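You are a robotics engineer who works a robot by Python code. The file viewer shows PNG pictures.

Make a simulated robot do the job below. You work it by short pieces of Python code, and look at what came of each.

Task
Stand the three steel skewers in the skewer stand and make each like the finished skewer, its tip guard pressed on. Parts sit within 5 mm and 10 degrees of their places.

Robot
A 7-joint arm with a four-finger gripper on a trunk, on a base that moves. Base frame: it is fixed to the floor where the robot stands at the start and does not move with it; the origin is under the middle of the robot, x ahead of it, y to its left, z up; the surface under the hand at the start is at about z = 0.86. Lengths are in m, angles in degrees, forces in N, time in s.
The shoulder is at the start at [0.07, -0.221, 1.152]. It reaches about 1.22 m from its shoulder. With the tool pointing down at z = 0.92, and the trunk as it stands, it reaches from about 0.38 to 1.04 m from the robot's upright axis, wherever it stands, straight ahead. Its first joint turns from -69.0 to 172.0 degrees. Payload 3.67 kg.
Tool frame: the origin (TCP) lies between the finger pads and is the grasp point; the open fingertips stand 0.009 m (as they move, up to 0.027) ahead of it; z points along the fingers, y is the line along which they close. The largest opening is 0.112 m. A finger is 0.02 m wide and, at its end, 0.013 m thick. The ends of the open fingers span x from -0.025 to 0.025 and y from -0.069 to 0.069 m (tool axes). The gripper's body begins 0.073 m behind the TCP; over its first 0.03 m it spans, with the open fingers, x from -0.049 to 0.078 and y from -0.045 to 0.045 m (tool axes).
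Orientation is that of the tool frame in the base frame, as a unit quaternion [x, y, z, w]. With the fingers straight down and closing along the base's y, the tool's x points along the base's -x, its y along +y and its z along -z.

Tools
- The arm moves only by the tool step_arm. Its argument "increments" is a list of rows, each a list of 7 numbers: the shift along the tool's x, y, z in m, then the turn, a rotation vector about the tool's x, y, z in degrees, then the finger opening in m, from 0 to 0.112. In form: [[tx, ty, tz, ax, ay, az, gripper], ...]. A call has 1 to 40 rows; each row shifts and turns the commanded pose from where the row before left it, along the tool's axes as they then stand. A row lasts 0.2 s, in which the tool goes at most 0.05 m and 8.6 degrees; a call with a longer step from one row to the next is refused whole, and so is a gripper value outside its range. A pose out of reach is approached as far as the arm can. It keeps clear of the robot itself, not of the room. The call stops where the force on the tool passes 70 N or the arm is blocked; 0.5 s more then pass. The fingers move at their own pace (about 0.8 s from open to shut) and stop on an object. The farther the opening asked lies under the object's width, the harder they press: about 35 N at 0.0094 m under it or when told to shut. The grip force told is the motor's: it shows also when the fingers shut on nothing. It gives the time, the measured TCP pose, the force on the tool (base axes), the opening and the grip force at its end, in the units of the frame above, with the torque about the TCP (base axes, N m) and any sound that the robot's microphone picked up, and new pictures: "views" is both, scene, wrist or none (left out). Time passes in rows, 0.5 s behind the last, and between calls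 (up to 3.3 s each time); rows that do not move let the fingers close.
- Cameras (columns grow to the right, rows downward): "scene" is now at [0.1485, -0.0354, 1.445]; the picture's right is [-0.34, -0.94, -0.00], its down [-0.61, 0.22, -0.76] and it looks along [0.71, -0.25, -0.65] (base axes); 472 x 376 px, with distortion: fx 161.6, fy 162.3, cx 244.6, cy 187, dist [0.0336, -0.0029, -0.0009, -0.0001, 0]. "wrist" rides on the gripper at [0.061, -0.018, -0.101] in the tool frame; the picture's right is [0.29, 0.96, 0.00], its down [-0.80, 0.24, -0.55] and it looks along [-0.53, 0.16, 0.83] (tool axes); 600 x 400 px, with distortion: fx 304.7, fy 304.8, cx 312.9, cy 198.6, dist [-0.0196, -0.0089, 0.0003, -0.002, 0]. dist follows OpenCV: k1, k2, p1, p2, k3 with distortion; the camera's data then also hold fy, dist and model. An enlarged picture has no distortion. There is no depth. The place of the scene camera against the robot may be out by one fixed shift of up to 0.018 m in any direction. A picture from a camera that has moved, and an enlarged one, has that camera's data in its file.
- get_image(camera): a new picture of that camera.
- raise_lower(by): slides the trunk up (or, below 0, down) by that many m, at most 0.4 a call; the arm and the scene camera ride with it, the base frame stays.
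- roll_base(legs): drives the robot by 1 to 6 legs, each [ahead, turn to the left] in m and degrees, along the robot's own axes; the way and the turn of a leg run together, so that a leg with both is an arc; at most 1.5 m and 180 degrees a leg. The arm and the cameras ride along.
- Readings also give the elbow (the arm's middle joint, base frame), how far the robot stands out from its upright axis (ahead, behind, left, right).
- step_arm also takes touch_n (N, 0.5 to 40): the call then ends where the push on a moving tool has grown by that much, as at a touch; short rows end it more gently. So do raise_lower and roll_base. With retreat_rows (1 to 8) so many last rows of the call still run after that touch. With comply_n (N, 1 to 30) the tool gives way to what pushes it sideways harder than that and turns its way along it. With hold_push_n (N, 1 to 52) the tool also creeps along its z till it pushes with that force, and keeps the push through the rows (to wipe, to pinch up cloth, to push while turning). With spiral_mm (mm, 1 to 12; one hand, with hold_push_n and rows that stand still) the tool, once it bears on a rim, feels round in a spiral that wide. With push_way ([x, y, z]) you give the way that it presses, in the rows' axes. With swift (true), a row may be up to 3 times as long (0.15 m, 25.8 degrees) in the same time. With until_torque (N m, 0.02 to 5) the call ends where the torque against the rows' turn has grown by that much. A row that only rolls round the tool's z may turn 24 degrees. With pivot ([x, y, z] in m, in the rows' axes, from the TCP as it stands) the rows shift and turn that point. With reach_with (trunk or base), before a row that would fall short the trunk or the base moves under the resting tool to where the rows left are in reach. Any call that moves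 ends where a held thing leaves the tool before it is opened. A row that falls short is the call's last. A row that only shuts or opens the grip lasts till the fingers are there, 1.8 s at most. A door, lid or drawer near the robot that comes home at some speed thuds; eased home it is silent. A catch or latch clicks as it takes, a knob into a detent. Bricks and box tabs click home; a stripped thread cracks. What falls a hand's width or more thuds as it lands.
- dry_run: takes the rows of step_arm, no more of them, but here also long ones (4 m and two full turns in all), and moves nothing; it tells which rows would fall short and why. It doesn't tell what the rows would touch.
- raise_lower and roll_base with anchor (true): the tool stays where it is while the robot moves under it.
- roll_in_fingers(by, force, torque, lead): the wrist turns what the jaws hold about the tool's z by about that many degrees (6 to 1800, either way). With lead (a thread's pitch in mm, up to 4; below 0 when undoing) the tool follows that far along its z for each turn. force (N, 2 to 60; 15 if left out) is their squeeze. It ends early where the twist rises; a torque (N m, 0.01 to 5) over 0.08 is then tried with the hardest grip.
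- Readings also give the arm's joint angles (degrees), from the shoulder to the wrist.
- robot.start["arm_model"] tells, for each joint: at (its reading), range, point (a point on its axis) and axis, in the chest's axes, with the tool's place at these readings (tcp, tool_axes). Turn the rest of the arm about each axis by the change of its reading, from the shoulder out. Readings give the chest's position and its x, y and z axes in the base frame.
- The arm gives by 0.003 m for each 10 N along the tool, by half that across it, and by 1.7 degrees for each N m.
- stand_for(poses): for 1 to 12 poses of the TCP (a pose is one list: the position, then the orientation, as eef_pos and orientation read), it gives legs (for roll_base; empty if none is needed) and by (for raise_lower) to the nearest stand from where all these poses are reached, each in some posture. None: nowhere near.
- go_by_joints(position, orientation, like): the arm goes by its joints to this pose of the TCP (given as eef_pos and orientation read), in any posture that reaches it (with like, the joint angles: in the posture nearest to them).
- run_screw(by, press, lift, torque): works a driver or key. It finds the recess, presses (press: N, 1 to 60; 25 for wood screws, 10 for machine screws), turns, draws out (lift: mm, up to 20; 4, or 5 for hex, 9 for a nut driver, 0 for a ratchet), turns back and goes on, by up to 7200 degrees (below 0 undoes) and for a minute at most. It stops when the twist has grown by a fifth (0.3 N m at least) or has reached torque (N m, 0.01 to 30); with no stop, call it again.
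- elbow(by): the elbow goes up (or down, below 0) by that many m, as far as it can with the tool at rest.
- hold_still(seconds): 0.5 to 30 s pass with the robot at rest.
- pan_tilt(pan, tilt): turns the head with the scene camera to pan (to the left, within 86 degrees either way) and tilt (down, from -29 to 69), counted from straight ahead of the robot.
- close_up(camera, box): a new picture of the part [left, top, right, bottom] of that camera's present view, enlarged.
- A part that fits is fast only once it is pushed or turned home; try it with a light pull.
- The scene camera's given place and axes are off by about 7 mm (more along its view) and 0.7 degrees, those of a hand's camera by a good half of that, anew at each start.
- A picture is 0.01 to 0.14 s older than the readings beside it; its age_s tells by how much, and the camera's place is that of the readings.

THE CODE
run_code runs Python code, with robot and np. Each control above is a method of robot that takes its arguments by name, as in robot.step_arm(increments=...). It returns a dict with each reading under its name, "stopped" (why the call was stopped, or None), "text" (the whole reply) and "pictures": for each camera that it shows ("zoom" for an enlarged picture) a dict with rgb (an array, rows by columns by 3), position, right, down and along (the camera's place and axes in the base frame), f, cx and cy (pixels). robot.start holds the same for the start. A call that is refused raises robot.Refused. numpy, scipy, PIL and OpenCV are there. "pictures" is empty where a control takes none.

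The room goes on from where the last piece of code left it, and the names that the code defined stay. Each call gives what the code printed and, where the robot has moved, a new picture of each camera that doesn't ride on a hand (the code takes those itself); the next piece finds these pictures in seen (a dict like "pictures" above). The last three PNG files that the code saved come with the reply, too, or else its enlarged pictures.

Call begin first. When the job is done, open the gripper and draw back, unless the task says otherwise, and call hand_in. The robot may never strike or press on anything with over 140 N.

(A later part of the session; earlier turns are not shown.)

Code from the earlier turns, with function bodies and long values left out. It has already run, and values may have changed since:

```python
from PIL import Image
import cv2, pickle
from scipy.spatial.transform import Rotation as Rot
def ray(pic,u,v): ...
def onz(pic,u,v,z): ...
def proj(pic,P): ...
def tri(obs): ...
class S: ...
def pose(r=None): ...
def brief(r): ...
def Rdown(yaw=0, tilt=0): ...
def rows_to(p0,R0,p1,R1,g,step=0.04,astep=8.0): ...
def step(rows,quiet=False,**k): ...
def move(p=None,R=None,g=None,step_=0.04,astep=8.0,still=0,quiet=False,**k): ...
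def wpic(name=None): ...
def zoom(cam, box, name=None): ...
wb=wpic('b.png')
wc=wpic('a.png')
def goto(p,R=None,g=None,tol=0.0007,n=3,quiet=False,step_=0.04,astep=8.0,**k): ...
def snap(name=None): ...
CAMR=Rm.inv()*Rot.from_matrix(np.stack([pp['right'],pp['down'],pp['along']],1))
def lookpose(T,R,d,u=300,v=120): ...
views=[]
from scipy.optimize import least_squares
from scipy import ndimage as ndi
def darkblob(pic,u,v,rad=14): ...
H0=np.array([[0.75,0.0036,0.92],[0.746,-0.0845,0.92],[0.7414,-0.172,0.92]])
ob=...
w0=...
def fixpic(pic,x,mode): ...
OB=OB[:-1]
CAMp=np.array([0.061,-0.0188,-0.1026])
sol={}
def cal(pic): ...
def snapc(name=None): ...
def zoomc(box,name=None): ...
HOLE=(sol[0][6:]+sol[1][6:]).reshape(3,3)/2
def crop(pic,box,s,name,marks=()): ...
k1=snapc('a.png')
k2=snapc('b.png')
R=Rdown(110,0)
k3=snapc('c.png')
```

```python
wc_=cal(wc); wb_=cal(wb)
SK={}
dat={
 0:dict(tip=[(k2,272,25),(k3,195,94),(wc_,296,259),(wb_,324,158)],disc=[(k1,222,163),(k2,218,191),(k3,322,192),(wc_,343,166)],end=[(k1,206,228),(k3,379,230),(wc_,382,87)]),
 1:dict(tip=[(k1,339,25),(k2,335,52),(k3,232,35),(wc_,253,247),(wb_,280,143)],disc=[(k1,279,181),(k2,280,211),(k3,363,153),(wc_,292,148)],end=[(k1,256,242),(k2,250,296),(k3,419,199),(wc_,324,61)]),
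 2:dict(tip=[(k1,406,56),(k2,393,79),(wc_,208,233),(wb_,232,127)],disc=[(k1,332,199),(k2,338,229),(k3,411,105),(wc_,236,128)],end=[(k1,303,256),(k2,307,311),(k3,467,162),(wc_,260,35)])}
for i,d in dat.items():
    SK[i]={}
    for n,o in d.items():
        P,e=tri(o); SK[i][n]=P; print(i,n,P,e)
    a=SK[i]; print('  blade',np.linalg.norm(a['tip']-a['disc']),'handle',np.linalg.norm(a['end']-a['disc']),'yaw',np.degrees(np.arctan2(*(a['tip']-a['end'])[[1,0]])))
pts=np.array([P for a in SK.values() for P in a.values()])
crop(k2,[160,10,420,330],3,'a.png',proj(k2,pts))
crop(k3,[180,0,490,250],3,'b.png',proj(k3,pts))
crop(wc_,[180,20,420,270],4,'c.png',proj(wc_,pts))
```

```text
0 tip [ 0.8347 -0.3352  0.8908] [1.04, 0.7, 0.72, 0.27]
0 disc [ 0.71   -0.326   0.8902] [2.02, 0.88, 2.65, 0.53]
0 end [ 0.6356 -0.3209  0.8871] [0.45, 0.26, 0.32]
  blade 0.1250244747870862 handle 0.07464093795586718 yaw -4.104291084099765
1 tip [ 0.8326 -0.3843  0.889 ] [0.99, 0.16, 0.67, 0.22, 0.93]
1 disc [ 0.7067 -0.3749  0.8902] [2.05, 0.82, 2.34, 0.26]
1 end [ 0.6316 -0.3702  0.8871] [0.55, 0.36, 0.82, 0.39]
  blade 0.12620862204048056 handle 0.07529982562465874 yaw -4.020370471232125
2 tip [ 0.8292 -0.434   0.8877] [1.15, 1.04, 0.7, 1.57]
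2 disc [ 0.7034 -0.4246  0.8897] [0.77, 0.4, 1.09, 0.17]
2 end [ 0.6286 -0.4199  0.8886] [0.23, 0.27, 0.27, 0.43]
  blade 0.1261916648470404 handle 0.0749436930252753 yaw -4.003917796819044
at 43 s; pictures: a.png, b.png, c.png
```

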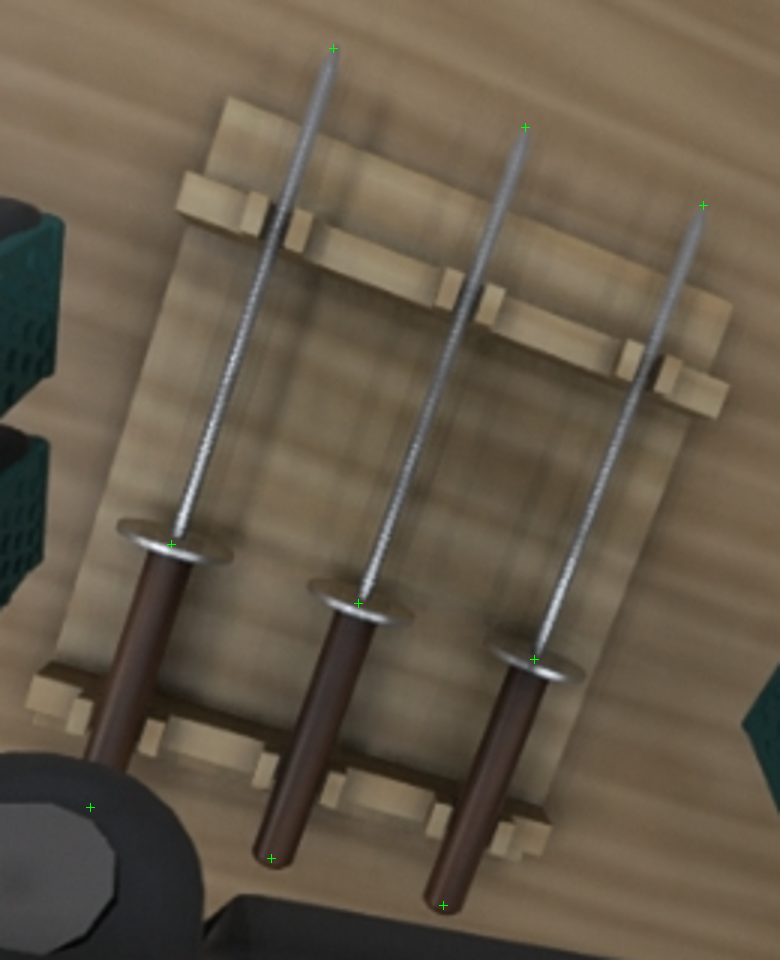

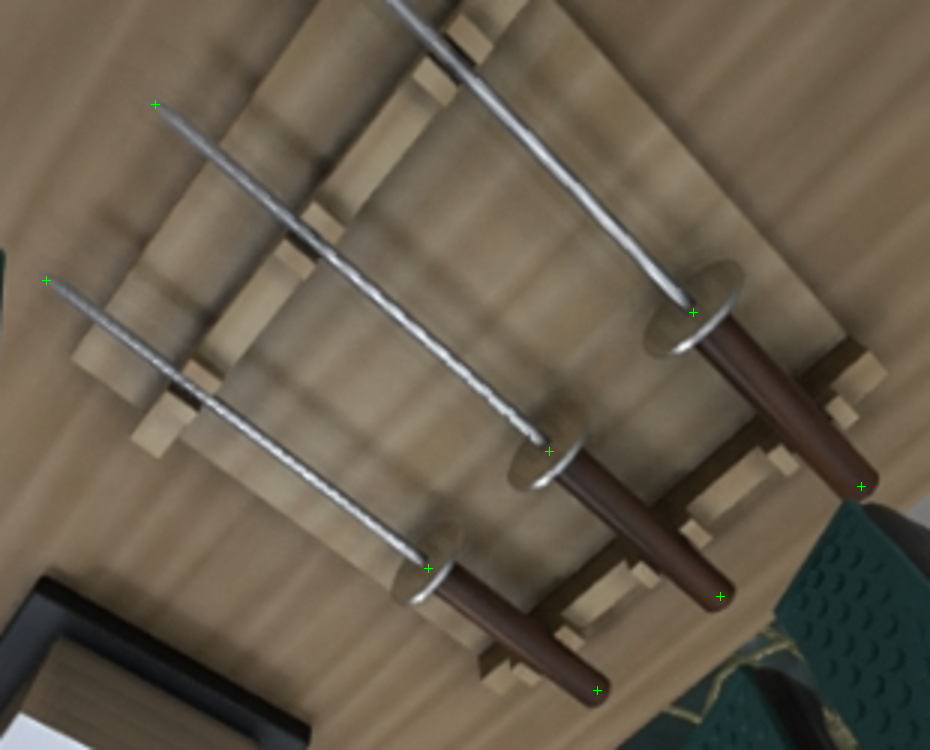

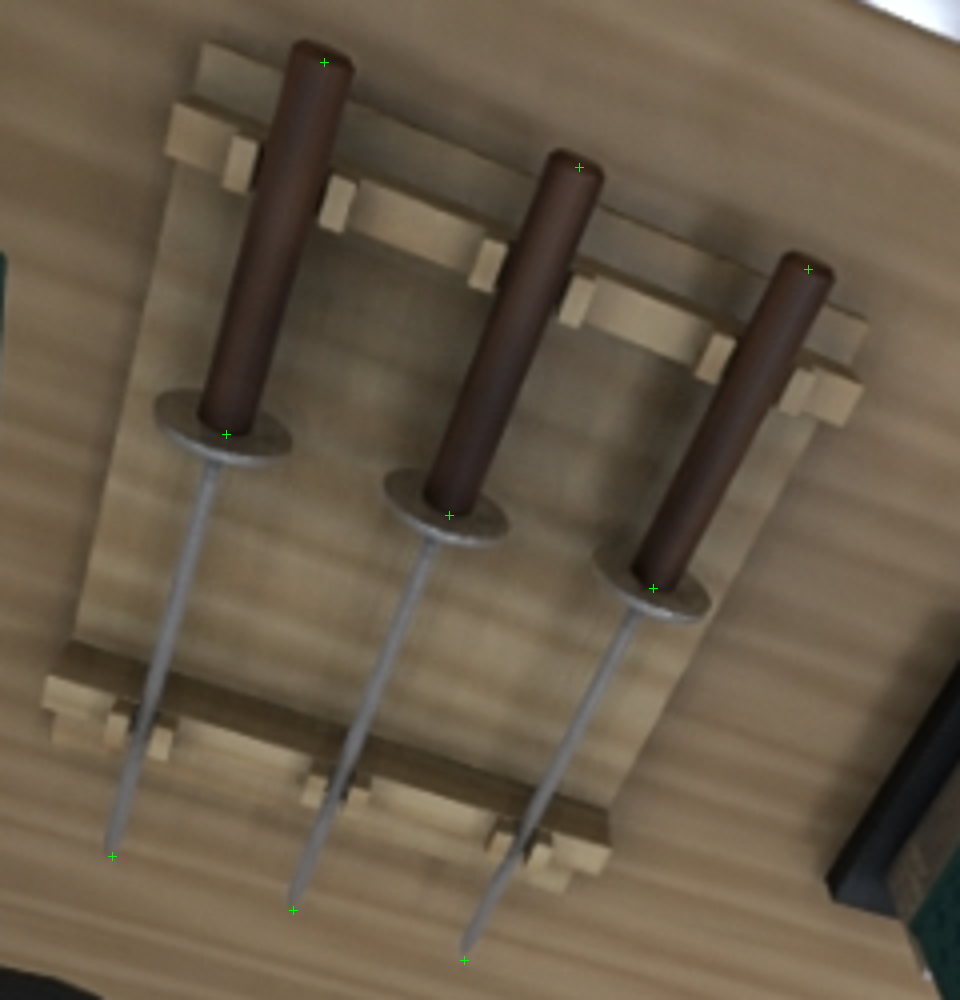

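```python
print('plate',tri([(k2,236.3,42.7),(wc_,322,242.7),(k3,205.3,119)]))
print('plate2',tri([(k2,404,110),(k1,417,82)]))
def Rgrasp(yaw): return Rdown(180+yaw,0)
def Rhoriz(yaw): return Rdown(180+yaw,-90)
ax=np.array([np.cos(np.radians(-4.05)),np.sin(np.radians(-4.05)),0])
G0=SK[0]['disc']+ax*0.031; G0[2]=0.8888+0.015
goto(G0+[0,0,0.06],Rgrasp(-4.05),g=0.03)
g_=snapc('a.png'); print(S.last['joint angles'])
def dry(wps,g=None):
    p0,R0=pose(); rows=[]
    for p,R in wps:
        p=np.array(p,float); rows+=rows_to(p0,R0,p,R,S.grip if g is None else g,step=0.1,astep=20); p0,R0=p,R
    r=robot.dry_run(increments=rows); print(r['text']); return r
dry([(G0,Rgrasp(-4.05)),(G0+[0,0,0.17],Rgrasp(-4.05)),([0.73,-0.3,1.08],Rhoriz(0)),([0.735,0,1.08],Rhoriz(10)),([0.735,0,0.97],Rhoriz(10))])
```

```text
plate (array([ 0.8222, -0.3096,  0.8668]), [1.26, 1.75, 0.76])
plate2 (array([ 0.8135, -0.4577,  0.8674]), [0.55, 0.55])
t 47.7 p [ 0.7412 -0.3282  0.966 ] z [ 0.004 -0.006 -1.   ] y [-0.072 -0.997  0.006] F [-0.2, -0.7, 0.3] T [0.02, 0.0, 0.02] gap 0.0298 gf 0.0 STOP None 
    ['mean force: [-0.05, -0.17, 0.02]', "joints allow a turn about the tool's z of: [360.0, -40.0]"]
[126.5, 48.8, 43.5, 103.1, -70.4, -69.2, -134.8]
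would fall short: row 11, 12, 13, 14 (row 11: the arm would meet the robot's body; short by 0.032 m and 1.0 degrees; another posture of the arm reaches the last pose; with reach_with the robot looks for a place from which the rows are in reach)
at 48 s; pictures: scene, a.png
```

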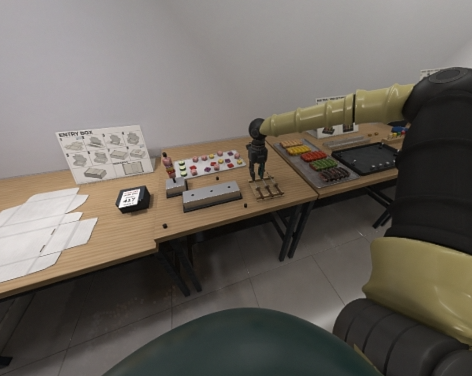

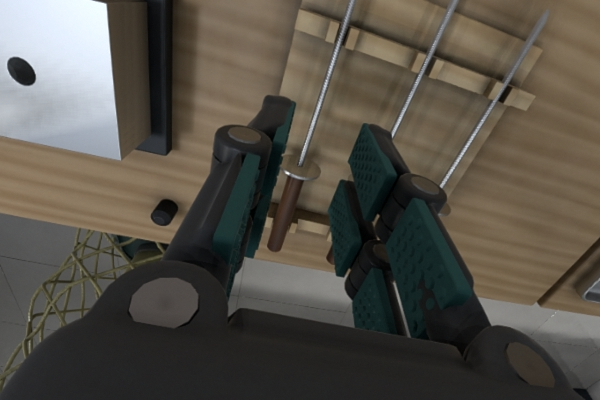

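```python
for yaw in (20,30,40,55):
    print(yaw)
    dry([(G0,Rgrasp(-4.05)),(G0+[0,0,0.17],Rgrasp(-4.05)),([0.73,-0.25,1.08],Rhoriz(yaw)),([0.735,0,1.08],Rhoriz(yaw)),([0.735,0,0.97],Rhoriz(yaw))])
print(S.last['elbow'])
zz=zoom('wrist',[220,60,430,280],'b.png')
```

```text
20
would fall short: row 11, 12, 13 (row 11: the arm would meet the robot's body; short by 0.028 m and 0.0 degrees; another posture of the arm reaches the last pose; with reach_with the robot looks for a place from which the rows are in reach)
30
every row is in reach
40
every row is in reach
55
would fall short: row 8, 9, 10 (row 8: joint 7 at its end (1 is at the shoulder); short by 0.008 m and 11.0 degrees; another posture of the arm reaches the last pose; with reach_with the robot looks for a place from which the rows are in reach)
[0.376, -0.5963, 1.3498]
at 48 s; pictures: scene, b.png
```

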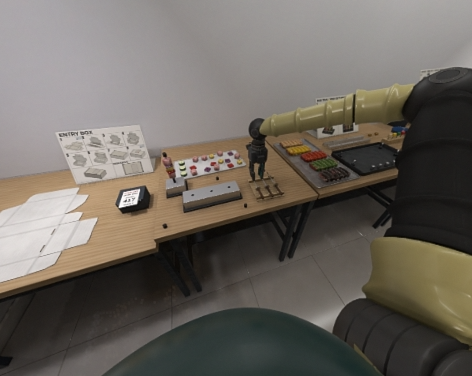

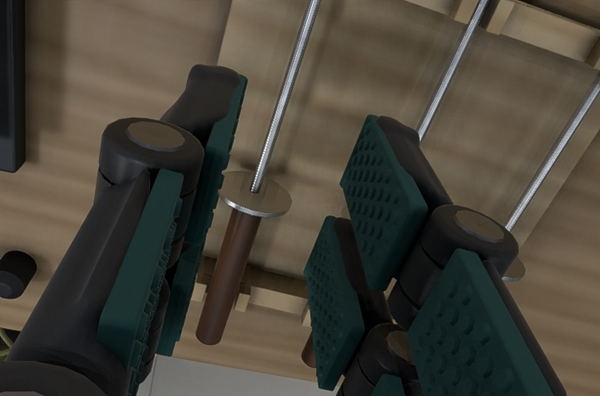

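```python
def toolcam(pic=None,x=None):
    # the wrist camera in the tool frame (calibrated); pic = a zoom of it for its own f, cx, cy
    q=dict(f=304.7,fy=304.8,cx=312.9,cy=198.6,dist=w0['dist'])
    x=(sol[0][:6]+sol[1][:6])/2 if x is None else x
    q['position']=CAMp+CAMR.apply(x[:3]); q['right'],q['down'],q['along']=(CAMR*Rot.from_rotvec(x[3:6])).as_matrix().T
    if pic is not None:
        q.update(f=pic['f'],fy=pic.get('fy',pic['f']),cx=pic['cx'],cy=pic['cy'],dist=pic.get('dist',None),rgb=pic['rgb'])
    return q
print({k:v for k,v in zz.items() if k!='rgb'})
def onplane(pic,u,v,axis,val):
    o,w=ray(pic,u,v); return o+w*(val-o[axis])/w[axis]
tc=toolcam(zz); print(tc['position'])
for u,v in [(368,114),(341,180),(328,215),(304,268)]: print(onplane(tc,u,v,1,0.015))
print(onplane(tc,368,114,0,0.025),onplane(tc,246,76,0,0.025),onplane(tc,304,268,0,-0.025))
print(onz(g_,301,166,0.8888), onz(g_,351,0,0.8888), SK[0])
```

```text
{'position': array([ 0.8043, -0.3139,  1.0675]), 'right': array([ 0.2173, -0.976 ,  0.0044]), 'down': array([-0.8139, -0.1787,  0.5527]), 'along': array([-0.5387, -0.1238, -0.8333]), 'f': 543.6, 'cx': 277.4, 'cy': 249.6, 'age_s': 0.104}
[ 0.0616 -0.0201 -0.1025]
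[0.0242 0.015  0.0261]
[0.0057 0.015  0.0258]
[-0.0045  0.015   0.0244]
[-0.0244  0.015   0.0265]
[0.025  0.0143 0.0234] [ 0.025  -0.016   0.0238] [-0.025   0.0153  0.0274]
[ 0.7118 -0.3271  0.8888] [ 0.8082 -0.3325  0.8888] {'tip': array([ 0.8347, -0.3352,  0.8908]), 'disc': array([ 0.71  , -0.326 ,  0.8902]), 'end': array([ 0.6356, -0.3209,  0.8871])}
at 48 s; pictures: none, as the robot has not moved
```

```python
G0=np.array([0.7415,-0.3288,0.904])
goto(G0+[0,0,0.02],Rgrasp(-4.05),g=0.024,n=1)
goto(G0,Rgrasp(-4.05),step_=0.01,touch_n=6)
g1=snapc('a.png')
r=step([[0,0,0,0,0,0,0.010]]); r=step([[0,0,0,0,0,0,0.0]]*3)
pg,Rg=pose()
g2=snapc('b.png')
```

```text
t 48.6 p [ 0.7417 -0.329   0.9234] z [-0.006 -0.002 -1.   ] y [-0.072 -0.997  0.002] F [-0.1, -0.1, -0.5] T [0.01, -0.02, -0.04] gap 0.024 gf 0.1 STOP None 
    ['mean force: [0.23, 0.05, -0.63]', "joints allow a turn about the tool's z of: [360.0, -40.0]"]
t 52.4 p [ 0.7417 -0.3292  0.9036] z [ 0.004 -0.002 -1.   ] y [-0.068 -0.998  0.002] F [0.3, 0.7, -0.3] T [0.03, 0.0, 0.0] gap 0.024 gf 0.1 STOP None 
    ['mean force: [0.61, -0.02, -0.34]', "joints allow a turn about the tool's z of: [360.0, -40.0]"]
t 53.0 p [ 0.742  -0.3296  0.9038] z [ 0.004 -0.002 -1.   ] y [-0.068 -0.998  0.002] F [-1.1, 0.1, -0.4] T [-0.02, 0.01, 0.01] gap 0.0099 gf 0.1 STOP None 
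    ['mean force: [0.16, -0.28, 0.0]', "joints allow a turn about the tool's z of: [360.0, -40.0]"]
t 54.0 p [ 0.7425 -0.3301  0.9031] z [ 0.004 -0.    -1.   ] y [-0.068 -0.998 -0.   ] F [-0.3, 0.4, 0.0] T [0.02, -0.02, -0.05] gap 0.0037 gf 31.2 STOP None 
    ['mean force: [-0.03, 0.41, -0.15]', "joints allow a turn about the tool's z of: [360.0, -40.0]"]
at 54 s; pictures: scene, a.png, b.png
```

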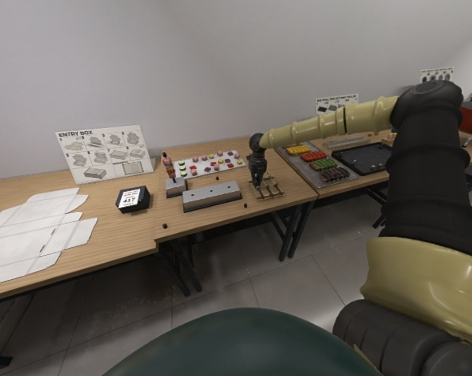

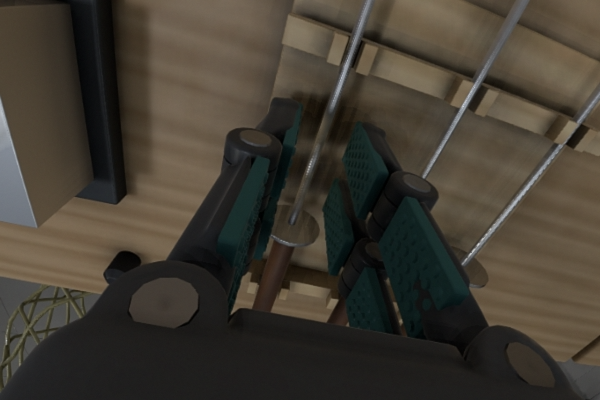

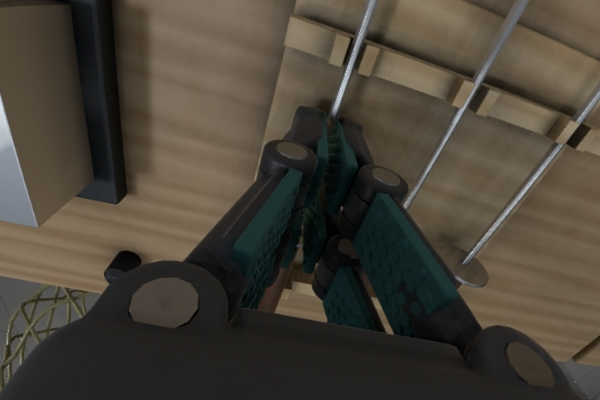

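```python
def inhand(i,pg,Rg):
    e=SK[i]['end'].copy(); e[2]=0.8888; t=SK[i]['tip'].copy(); t[2]=0.8888
    return Rg.inv().apply(e-pg),Rg.inv().apply(t-pg)
print(inhand(0,pg,Rg))
move(pg+[0,0,0.03],step_=0.008,touch_n=8)
move(pg+[0,0,0.18])
h1=snapc('a.png')
goto([0.73,-0.25,1.09],Rhoriz(35),n=0,step_=0.03,astep=6)
print(S.last['joint angles'],S.last['elbow'])
h2=snapc('b.png')
zs=zoom('scene',[170,100,300,215],'c.png')
```

```text
(array([-0.1073, -0.0019,  0.0139]), array([ 0.0923, -0.0011,  0.0147]))
t 55.6 p [ 0.741  -0.3285  0.9351] z [ 0.004 -0.002 -1.   ] y [-0.068 -0.998  0.002] F [-0.6, -0.4, -0.4] T [-0.02, -0.04, 0.01] gap 0.0037 gf 31.9 STOP None 
    ["joints allow a turn about the tool's z of: [360.0, -40.0]"]
t 56.8 p [ 0.7412 -0.3289  1.0828] z [ 0.004 -0.    -1.   ] y [-0.068 -0.998 -0.   ] F [-0.2, 0.1, -0.7] T [-0.02, -0.04, -0.01] gap 0.0037 gf 31.2 STOP None 
    ["joints allow a turn about the tool's z of: [360.0, -30.0]"]
t 62.1 p [ 0.732  -0.2547  1.0913] z [ 0.82   0.572 -0.001] y [ 0.572 -0.82  -0.003] F [0.5, -0.8, 0.2] T [0.0, 0.02, -0.02] gap 0.0037 gf 31.4 STOP None 
    ['mean force: [-0.39, -0.25, 0.17]', "joints allow a turn about the tool's z of: [300.0, -50.0]"]
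[41.4, 73.1, 136.7, 127.5, -163.0, -15.2, -118.2] [0.2043, -0.7081, 1.0418]
at 62 s; pictures: scene, a.png, b.png, c.png
```

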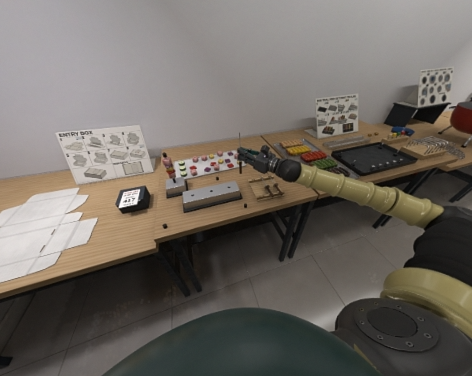

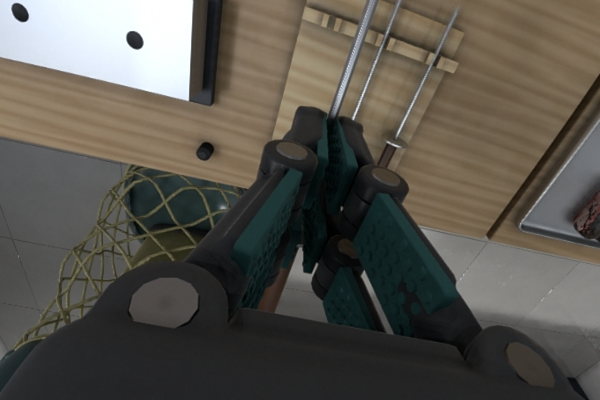

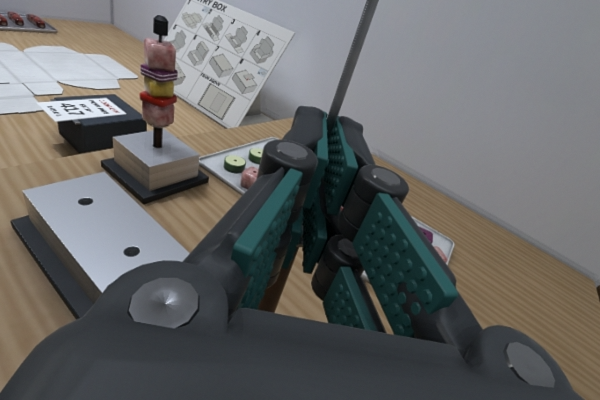

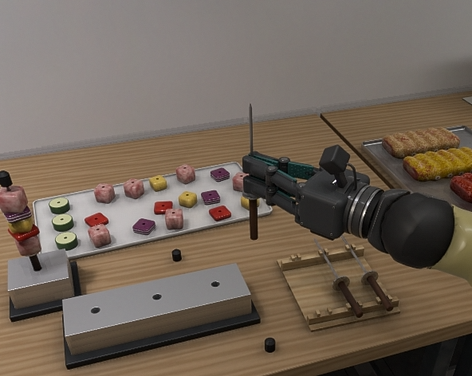

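```python
def zc(pic,box,name=None):
    z=zoom('wrist',box,name); q=dict(pic); q.update(f=z['f'],fy=z.get('fy',z['f']),cx=z['cx'],cy=z['cy'],dist=None,rgb=z['rgb']); return q
m1=zc(h2,[100,5,220,165],'a.png')
END=np.array([-0.1075,0.0,0.014])
def overhole(j,h,R): return HOLE[j]+[0,0,h]-R.apply(END)
R=Rhoriz(35)
goto(overhole(1,0.05,R),R,n=1,step_=0.03)
h3=snapc(); m2=zc(h3,[120,0,330,220],'b.png')
goto(overhole(0,0.012,R),R,step_=0.02)
print(S.last['joint angles'],S.last['elbow'])
zs=zoom('scene',[160,150,230,215],'c.png')
```

```text
t 64.7 p [ 0.7368 -0.096   1.0673] z [0.817 0.577 0.002] y [ 0.577 -0.817  0.004] F [0.7, -1.1, -0.9] T [0.01, 0.0, 0.01] gap 0.0037 gf 31.9 STOP None 
    ['mean force: [0.21, 0.03, -0.34]', "joints allow a turn about the tool's z of: [310.0, -40.0]"]
t 68.5 p [ 0.7384 -0.0082  1.0316] z [0.818 0.575 0.002] y [ 0.575 -0.818  0.004] F [0.2, -0.2, -0.2] T [-0.03, -0.01, -0.01] gap 0.0037 gf 31.4 STOP None 
    ['mean force: [0.07, -0.3, -1.1]', "joints allow a turn about the tool's z of: [320.0, -20.0]"]
[29.1, 29.1, 146.7, 127.4, -164.0, -42.5, -152.9] [0.3222, -0.4581, 0.7591]
at 69 s; pictures: scene, a.png, b.png, c.png
```

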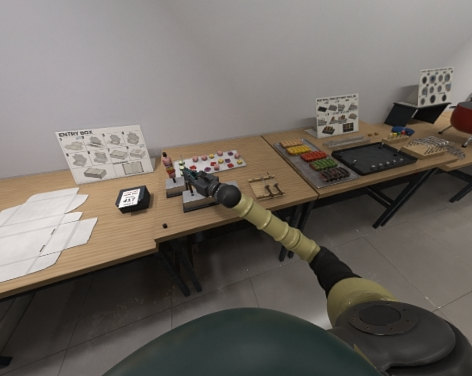

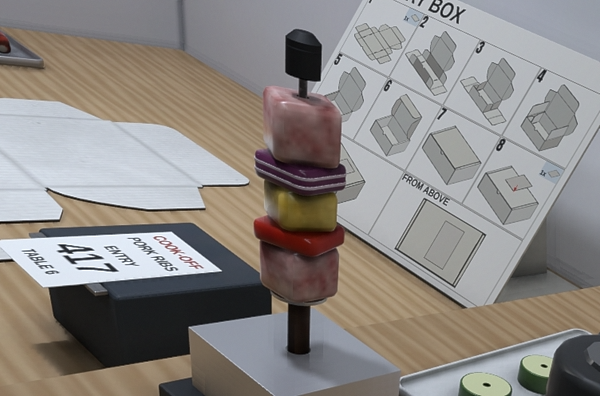

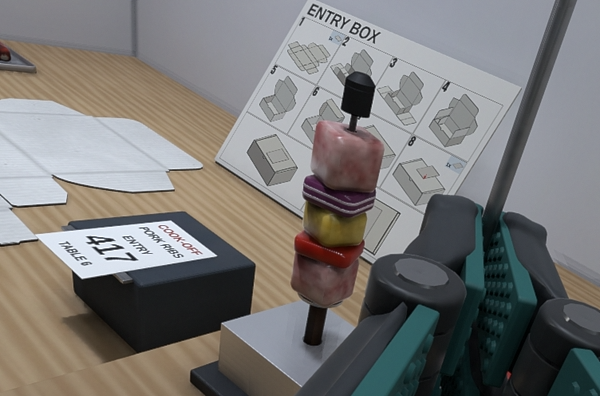

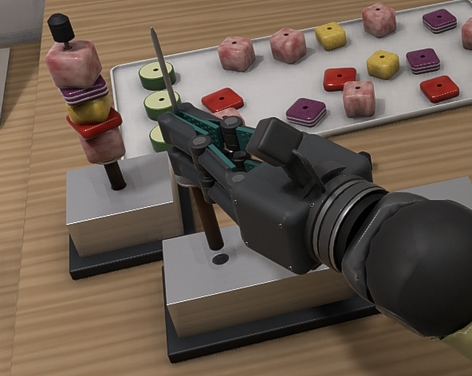

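```python
p,R=pose()
print(proj(zs,[HOLE[0],p+R.apply(END),p+R.apply([0.0923,0,0.0147])]))
print('table edge',onz(cal(views[6]),300,204,0.858),onz(cal(views[6]),400,228,0.858))
dry([(p-[0,0,0.065],R)])
zs=zoom('scene',[178,170,208,205],'a.png')
print(proj(zs,[HOLE[0],p+R.apply(END)]))
h4=snapc('b.png')
# model heights
for n,a,b in [('top',(302,35),(359,77)),('gbot',(303,78),(356,115)),('base',(299,349),(313,340))]:
    print(n,tri([(m1,*a),(m2,*b)]))
```

```text
[[233.9197 265.6426]
 [231.5008 254.8553]
 [170.1046  37.4747]]
table edge [ 0.5872 -0.1265  0.858 ] [ 0.589  -0.2814  0.858 ]
every row is in reach
[[256.0198 278.2689]
 [251.5301 258.2464]]
top (array([0.8859, 0.0818, 1.0813]), [0.11, 0.11])
gbot (array([0.8835, 0.0767, 1.0631]), [0.1, 0.1])
base (array([0.8855, 0.0781, 0.9092]), [0.34, 0.34])
at 69 s; pictures: scene, a.png, b.png
```

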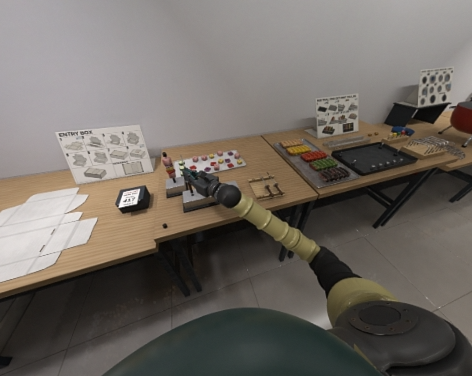

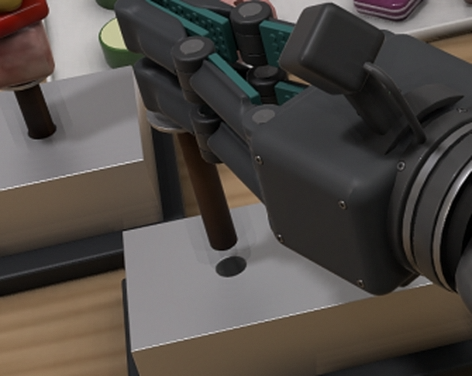

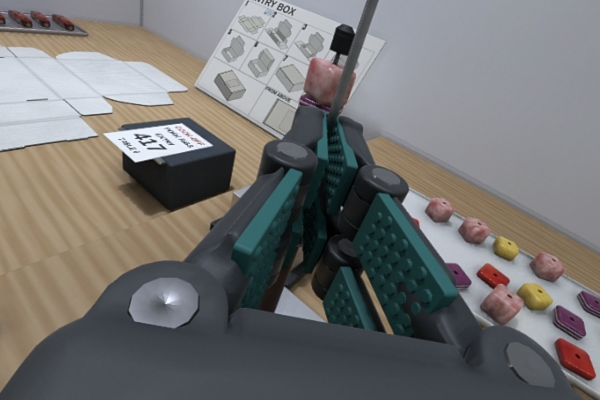

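```python
p,R=pose()
r=move(p-[0,0,0.024],step_=0.002,touch_n=3)
p,R=pose(); print('end',p+R.apply(END))
zs=zoom('scene',[178,170,208,205],'a.png')
```

```text
t 70.6 p [ 0.7403 -0.0098  1.0206] z [0.819 0.573 0.004] y [ 0.573 -0.819  0.003] F [-0.3, -0.2, 1.2] T [0.03, -0.05, -0.01] gap 0.0037 gf 31.5 STOP stopped in row 8: the force on the tool changed by as much as was asked; the commanded pose now lies on the row's line, as far along as the tool got 
    ["joints allow a turn about the tool's z of: [320.0, -10.0]", "stopped in row 8: the force on the tool changed by as much as was asked; the commanded pose now lies on the row's line, as far along as the tool got"]
end [ 0.7523 -0.0018  0.9132]
at 71 s; pictures: scene, a.png
```

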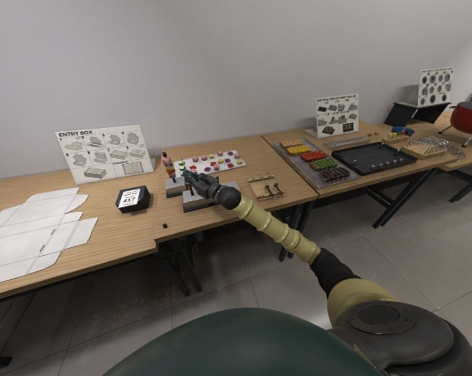

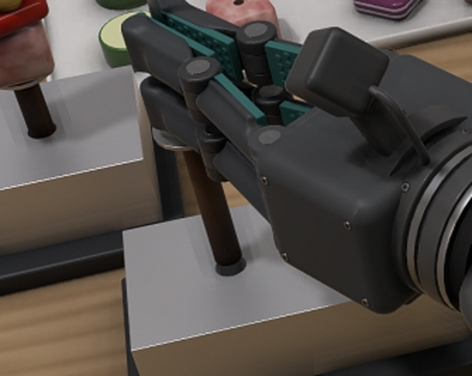

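```python
p,R=pose(); ptouch=p.copy()
move(p+[0,0,0.003],still=1,quiet=True)
goto(p+[-0.0045,0.0005,0.002],Rhoriz(35),tol=0.0005)
p,R=pose(); print('end',p+R.apply(END))
zs=zoom('scene',[178,170,208,205]); crop(zs,[190,215,270,295],8,'a.png')
```

```text
t 74.6 p [ 0.7353 -0.0094  1.0218] z [ 0.814  0.58  -0.008] y [ 0.581 -0.814  0.002] F [0.2, 0.5, -0.5] T [-0.01, -0.03, 0.01] gap 0.0037 gf 31.6 STOP None 
    ['mean force: [-0.03, -0.15, -0.12]', "joints allow a turn about the tool's z of: [0.0, 0.0]"]
end [ 0.7461 -0.0019  0.9142]
at 75 s; pictures: scene, a.png
```

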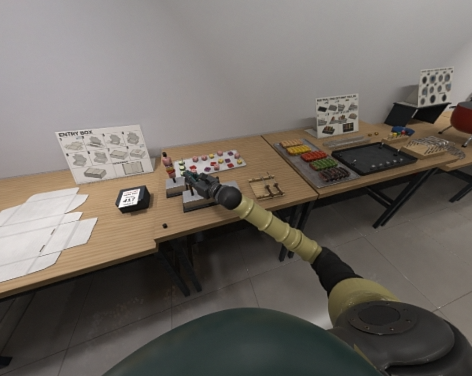

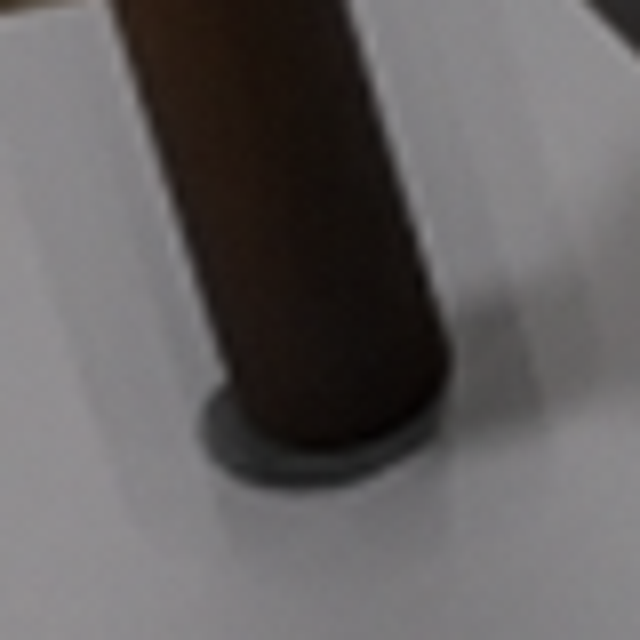

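```python
print(S.last['joint angles'])
p,R=pose()
goto(p+[-0.0003,0.0018,0],R,tol=0.0004,n=2)
p,R=pose(); print('end',p+R.apply(END))
r=move(p-[0,0,0.008],step_=0.001,touch_n=4)
p,R=pose(); print('end',p+R.apply(END),S.last['joint angles'])
zs=zoom('scene',[178,170,208,205]); crop(zs,[190,215,270,295],8,'a.png')
```

```text
[28.5, 29.9, 146.2, 127.6, -164.0, -42.0, -152.5]
t 77.0 p [ 0.7341 -0.0074  1.021 ] z [ 0.816  0.578 -0.009] y [ 0.578 -0.816  0.001] F [0.2, 1.1, -0.1] T [0.0, 0.0, 0.02] gap 0.0037 gf 32.3 STOP None 
    ['mean force: [0.05, 0.12, -0.23]', "joints allow a turn about the tool's z of: [0.0, 0.0]"]
end [ 0.7448 -0.      0.9134]
t 79.0 p [ 0.7352 -0.0076  1.0141] z [ 0.816  0.578 -0.005] y [ 0.578 -0.816  0.003] F [0.6, -0.1, -0.2] T [-0.01, -0.13, -0.03] gap 0.0037 gf 31.8 STOP None 
    ["joints allow a turn about the tool's z of: [0.0, 0.0]"]
end [ 0.7463 -0.0001  0.9065] [27.5, 29.3, 146.4, 127.3, -164.6, -41.4, -153.3]
at 79 s; pictures: scene, a.png
```

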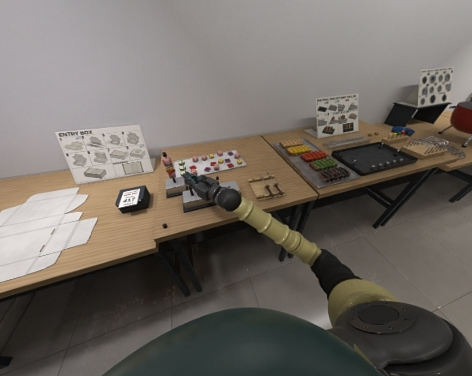

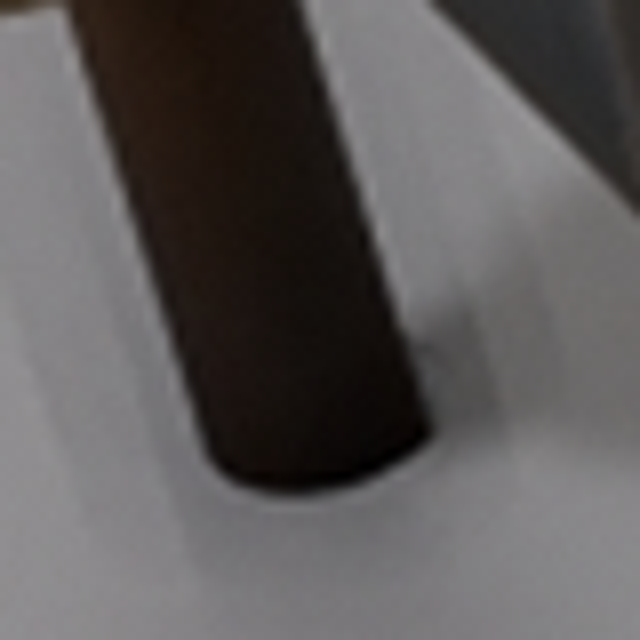

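```python
for i in range(5):
    p,R=pose()
    r=move(p-[0,0,0.010],step_=0.0025,touch_n=6,comply_n=3)
    p,R=pose(); print('end',p+R.apply(END),S.last['elbow'])
    if r['stopped']: break
zs=zoom('scene',[160,150,230,215],'a.png')
```

```text
t 79.3 p [ 0.7352 -0.0077  1.0141] z [ 0.817  0.577 -0.006] y [ 0.577 -0.817  0.004] F [1.5, 0.5, -0.2] T [0.0, -0.11, 0.0] gap 0.0037 gf 31.9 STOP None 
    ['out of reach, approached as far as the arm can: row 1 (row 1: joint 3, 5 at its end (1 is at the shoulder); short by 0.002 m and 0.0 degrees)', "joints allow a turn about the tool's z of: [0.0, 0.0]"]
end [ 0.7464 -0.0003  0.9065] [0.3113, -0.4618, 0.7552]
t 79.7 p [ 0.7352 -0.0077  1.014 ] z [ 0.817  0.577 -0.006] y [ 0.577 -0.817  0.004] F [1.3, 0.8, -1.1] T [-0.01, -0.14, -0.03] gap 0.0037 gf 31.7 STOP None 
    ['out of reach, approached as far as the arm can: row 1 (row 1: joint 3, 5 at its end (1 is at the shoulder); short by 0.002 m and 0.0 degrees)', "joints allow a turn about the tool's z of: [0.0, 0.0]"]
end [ 0.7464 -0.0003  0.9064] [0.3113, -0.4618, 0.7552]
t 80.1 p [ 0.7352 -0.0077  1.014 ] z [ 0.816  0.578 -0.005] y [ 0.578 -0.816  0.003] F [1.8, 0.5, 0.0] T [-0.07, -0.12, -0.01] gap 0.0037 gf 31.6 STOP None 
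    ['out of reach, approached as far as the arm can: row 1 (row 1: joint 3, 5 at its end (1 is at the shoulder); short by 0.002 m and 0.0 degrees)', "joints allow a turn about the tool's z of: [0.0, 0.0]"]
end [ 0.7463 -0.0002  0.9064] [0.3113, -0.4618, 0.7552]
t 80.5 p [ 0.7352 -0.0077  1.014 ] z [ 0.817  0.577 -0.006] y [ 0.577 -0.817  0.004] F [1.2, -0.4, 0.7] T [-0.03, -0.1, -0.02] gap 0.0037 gf 31.6 STOP None 
    ['out of reach, approached as far as the arm can: row 1 (row 1: joint 3, 5 at its end (1 is at the shoulder); short by 0.002 m and 0.0 degrees)', "joints allow a turn about the tool's z of: [0.0, 0.0]"]
end [ 0.7464 -0.0003  0.9064] [0.3113, -0.4618, 0.7552]
t 80.9 p [ 0.7352 -0.0077  1.014 ] z [ 0.815  0.579 -0.006] y [ 0.579 -0.815  0.004] F [1.6, 0.1, 0.2] T [0.04, -0.08, -0.02] gap 0.0037 gf 32.3 STOP None 
    ['out of reach, approached as far as the arm can: row 1 (row 1: joint 3, 5 at its end (1 is at the shoulder); short by 0.002 m and 0.0 degrees)', "joints allow a turn about the tool's z of: [0.0, 0.0]"]
end [ 0.7464 -0.0003  0.9064] [0.3113, -0.4618, 0.7552]
at 81 s; pictures: scene, a.png
```

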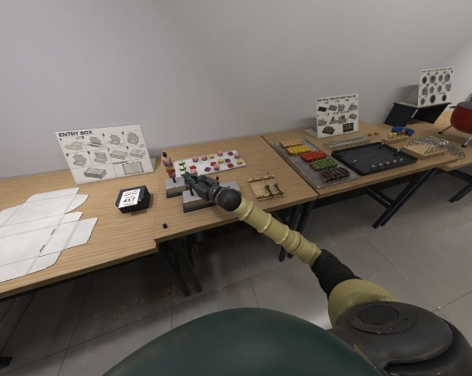

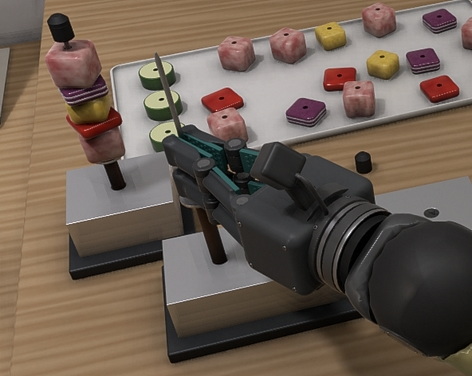

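```python
def trunk(by,quiet=False,**k):
    r=robot.raise_lower(by=by,**k); S.last=r
    if not quiet: brief(r)
    return r
for i in range(5):
    r=trunk(-0.010,touch_n=6)
    p,R=pose(); print('end',p+R.apply(END),S.last['elbow'])
    if r['stopped']: break
zs=zoom('scene',[160,140,230,215],'a.png')
```

```text
t 82.3 p [ 0.7345 -0.0074  1.0046] z [ 0.815  0.579 -0.006] y [ 0.579 -0.815  0.004] F [1.8, -0.8, -0.7] T [-0.01, -0.23, 0.0] gap 0.0037 gf 31.8 STOP None 
end [ 0.7457 -0.      0.897 ] [0.3104, -0.4545, 0.7405]
t 83.7 p [ 0.7352 -0.0068  0.9939] z [ 0.818  0.575 -0.008] y [ 0.575 -0.818  0.006] F [0.1, -1.3, -0.4] T [-0.05, -0.03, -0.03] gap 0.0037 gf 31.7 STOP None 
end [0.7464 0.0002 0.8863] [0.3115, -0.4556, 0.7333]
t 85.0 p [ 0.7345 -0.0076  0.9848] z [ 0.817  0.577 -0.008] y [ 0.577 -0.817  0.006] F [1.1, -2.2, 0.4] T [-0.1, -0.09, -0.01] gap 0.0037 gf 31.6 STOP None 
end [ 0.7456 -0.0006  0.8772] [0.3098, -0.4574, 0.7252]
t 86.2 p [ 0.735  -0.0069  0.9814] z [ 0.816  0.578 -0.003] y [ 0.578 -0.816  0.006] F [2.3, -0.2, 1.4] T [0.02, -0.19, -0.02] gap 0.0037 gf 31.5 STOP the force on the tool changed by as much as was asked; the commanded pose is now the measured one 
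    ['stopped: the force on the tool changed by as much as was asked; the commanded pose is now the measured one']
end [0.7465 0.0004 0.8739] [0.3105, -0.455, 0.7201]
at 86 s; pictures: scene, a.png
```

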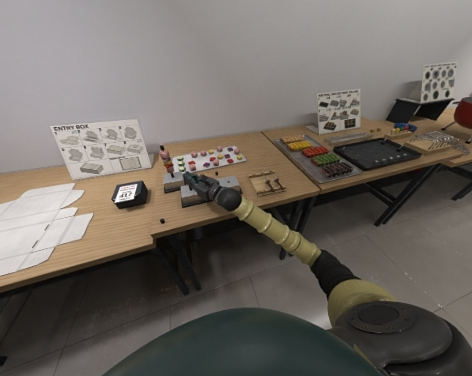

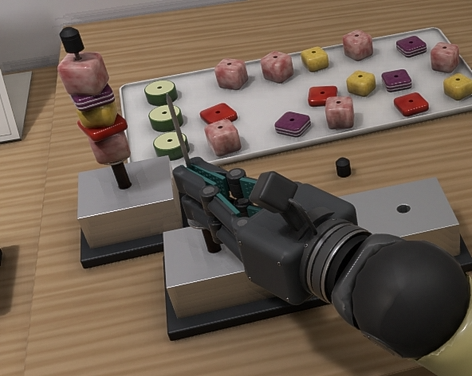

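```python
r=trunk(-0.006,touch_n=14)
p,R=pose(); print('end',p+R.apply(END))
r=robot.hold_still(seconds=0.5); S.last=r; brief(r)
```

```text
t 87.3 p [ 0.7346 -0.0069  0.9812] z [0.816 0.578 0.005] y [ 0.578 -0.816  0.006] F [0.1, -0.4, 2.2] T [-0.01, -0.05, 0.02] gap 0.0037 gf 32.0 STOP the force on the tool changed by as much as was asked; the commanded pose is now the measured one 
    ['stopped: the force on the tool changed by as much as was asked; the commanded pose is now the measured one']
end [0.7469 0.001  0.8738]
t 87.8 p [ 0.7347 -0.0069  0.9813] z [0.817 0.577 0.006] y [ 0.577 -0.817  0.008] F [0.0, -1.7, 1.6] T [-0.03, 0.01, 0.01] gap 0.0037 gf 32.4 STOP None 
    ['mean force: [-0.52, -1.26, 1.76]']
at 88 s; pictures: scene
```

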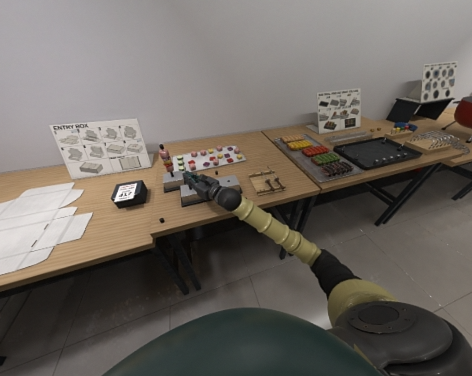

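```python
step([[0,0,0,0,0,0,0.03]]*2)
p,R=pose(); pins=p.copy()
i1=snapc('a.png')
trunk(0.04)
p,R=pose()
dry([(p+R.apply([0,0,-0.05]),R),([0.70,-0.12,1.12],R),([0.73,-0.3,1.1],R),([0.74,-0.37,1.08],Rgrasp(-4.05)),([0.74,-0.37,0.9],Rgrasp(-4.05))])
```

```text
t 88.7 p [ 0.7351 -0.0081  0.9808] z [0.818 0.576 0.004] y [ 0.576 -0.818  0.006] F [-0.5, -0.5, 0.1] T [0.0, 0.01, 0.03] gap 0.03 gf 0.1 STOP None 
    ['mean force: [0.09, -0.2, 0.46]', "joints allow a turn about the tool's z of: [320.0, -10.0]"]
t 89.8 p [ 0.7352 -0.0091  1.019 ] z [0.818 0.576 0.004] y [ 0.576 -0.818  0.006] F [0.1, -0.1, 0.5] T [-0.01, 0.0, 0.01] gap 0.03 gf 0.1 STOP None 
every row is in reach
at 90 s; pictures: scene, a.png
```

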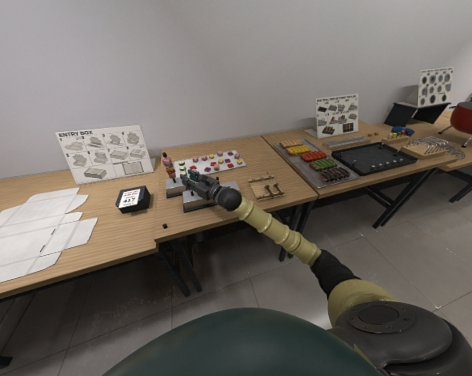

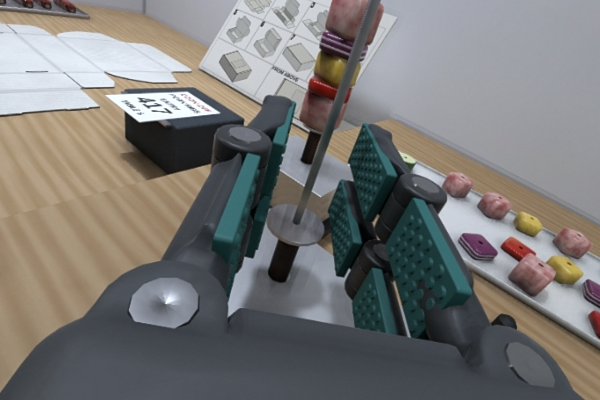

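```python
p,R=pose()
move(p+R.apply([0,0,-0.05]),step_=0.02)
move([0.70,-0.12,1.12],R); 
t1=snapc('a.png')
move([0.73,-0.3,1.1],R); print(S.last['elbow'])
move([0.74,-0.37,1.08],Rgrasp(-4.05),astep=6); print(S.last['elbow'],S.last['joint angles'])
G1=G0+(SK[1]['disc']-SK[0]['disc'])*[1,1,0]
goto(G1+[0,0,0.05],Rgrasp(-4.05),g=0.024); print(S.last['elbow'],S.last['joint angles'])
g_=snapc('b.png')
```

```text
t 90.9 p [ 0.6965 -0.0379  1.0227] z [ 0.807  0.59  -0.005] y [ 0.59  -0.807  0.006] F [0.0, 0.6, -0.2] T [-0.01, 0.0, -0.01] gap 0.03 gf 0.1 STOP None 
    ["joints allow a turn about the tool's z of: [0.0, 0.0]"]
t 92.2 p [ 0.6962 -0.1177  1.1154] z [0.826 0.564 0.009] y [ 0.564 -0.826  0.004] F [0.1, 0.9, -0.7] T [0.03, 0.03, 0.02] gap 0.03 gf 0.0 STOP None 
    ["joints allow a turn about the tool's z of: [300.0, -40.0]"]
t 94.2 p [ 0.7304 -0.3039  1.1018] z [0.82  0.572 0.009] y [ 0.572 -0.82   0.003] F [0.1, -0.6, 0.5] T [0.0, 0.01, 0.02] gap 0.03 gf 0.1 STOP None 
    ["joints allow a turn about the tool's z of: [310.0, -50.0]"]
[0.1711, -0.7254, 1.0522]
t 98.2 p [ 0.74   -0.3684  1.0785] z [ 0.002 -0.01  -1.   ] y [-0.064 -0.998  0.01 ] F [-1.0, -0.4, 0.4] T [0.02, -0.01, 0.0] gap 0.03 gf 0.0 STOP None 
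    ["joints allow a turn about the tool's z of: [300.0, -30.0]"]
[0.3728, -0.6476, 1.1739] [86.6, 58.6, 108.4, 100.6, -89.4, -105.8, -134.5]
t 102.1 p [ 0.7387 -0.3794  0.955 ] z [-0.006 -0.004 -1.   ] y [-0.074 -0.997  0.004] F [-0.3, 0.0, -0.3] T [-0.02, 0.01, 0.01] gap 0.0241 gf 0.1 STOP None 
    ['mean force: [0.23, -0.12, 0.23]', "joints allow a turn about the tool's z of: [300.0, -30.0]"]
[0.3477, -0.6587, 1.1405] [82.8, 61.1, 100.3, 101.9, -92.5, -95.0, -135.5]
at 102 s; pictures: scene, a.png, b.png
```

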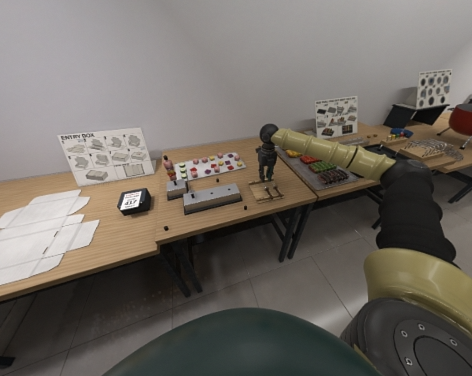

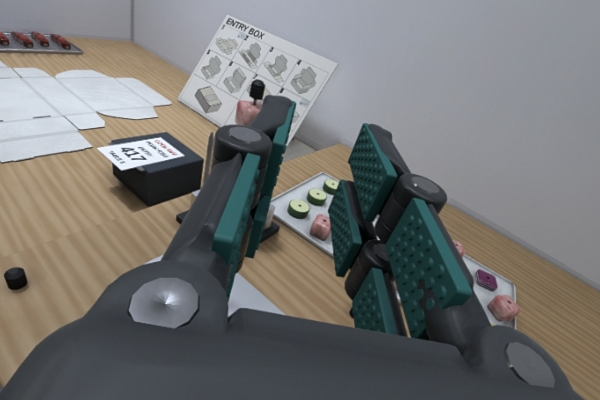

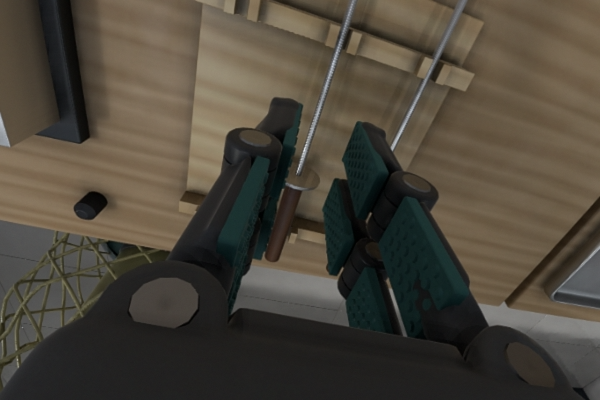

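```python
print(onz(g_,298,176,0.8888),SK[1]['disc'],G1)
goto(G1,Rgrasp(-4.05),step_=0.01,touch_n=6)
g1=snapc()
r=step([[0,0,0,0,0,0,0.010]],quiet=True); r=step([[0,0,0,0,0,0,0.0]]*3)
pg,Rg=pose(); print(inhand(1,pg,Rg))
assert 0.002<r['finger_gap']<0.006
move(pg+[0,0,0.03],step_=0.008,touch_n=8,quiet=True)
move(pg+[0,0,0.18],quiet=True)
h1=snapc('a.png')
goto([0.73,-0.28,1.09],Rhoriz(35),n=0,step_=0.03,astep=6)
R=Rhoriz(35)
goto(overhole(1,0.05,R),R,n=0,step_=0.03)
print(S.last['joint angles'],S.last['elbow'])
END=np.array([-0.1075,0.0,0.014])
OFF=np.array([-0.0040,0.0002,0])
goto(overhole(1,0.006,R)+OFF,R,step_=0.01)
print(S.last['joint angles'],S.last['elbow'])
zs=zoom('scene',[195,170,225,205],'b.png')
```

```text
[ 0.7063 -0.3765  0.8888] [ 0.7067 -0.3749  0.8902] [ 0.7382 -0.3777  0.904 ]
t 106.3 p [ 0.7384 -0.3776  0.9035] z [-0.    -0.004 -1.   ] y [-0.074 -0.997  0.004] F [0.5, 0.1, -0.5] T [-0.02, 0.03, -0.02] gap 0.0241 gf 0.1 STOP None 
    ['mean force: [0.1, -0.2, -0.36]', "joints allow a turn about the tool's z of: [310.0, -30.0]"]
t 108.6 p [ 0.7363 -0.3779  0.9037] z [ 0.     0.002 -1.   ] y [-0.064 -0.998 -0.002] F [0.2, -0.1, 0.6] T [0.0, -0.03, 0.0] gap 0.0037 gf 32.1 STOP None 
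    ['mean force: [-0.09, -0.04, -0.09]', "joints allow a turn about the tool's z of: [310.0, -30.0]"]
(array([-0.105 , -0.001 ,  0.0149]), array([0.0965, 0.0003, 0.0149]))
t 116.0 p [ 0.73   -0.2775  1.0908] z [ 0.823  0.567 -0.005] y [ 0.567 -0.824 -0.004] F [-0.1, 0.2, -0.3] T [0.01, 0.03, -0.02] gap 0.0037 gf 31.8 STOP None 
    ['mean force: [0.15, -0.51, -0.88]', "joints allow a turn about the tool's z of: [300.0, -50.0]"]
t 117.9 p [ 0.7356 -0.0968  1.0702] z [0.819 0.574 0.   ] y [ 0.574 -0.819  0.003] F [0.3, 0.0, -0.9] T [-0.01, -0.01, 0.02] gap 0.0037 gf 31.9 STOP None 
    ['mean force: [0.07, 0.38, -0.35]', "joints allow a turn about the tool's z of: [310.0, -30.0]"]
[36.0, 48.6, 140.6, 129.3, -164.1, -33.8, -135.1] [0.3065, -0.5957, 0.8961]
t 121.9 p [ 0.7347 -0.0989  1.0254] z [ 0.818  0.575 -0.005] y [ 0.575 -0.818 -0.004] F [0.2, -0.7, -0.5] T [-0.03, 0.04, 0.03] gap 0.0037 gf 32.4 STOP None 
    ['mean force: [-0.3, 0.17, -0.28]', "joints allow a turn about the tool's z of: [310.0, -30.0]"]
[28.8, 45.6, 145.1, 128.5, -163.1, -32.0, -141.3] [0.2774, -0.5778, 0.8449]
at 122 s; pictures: scene, a.png, b.png
```

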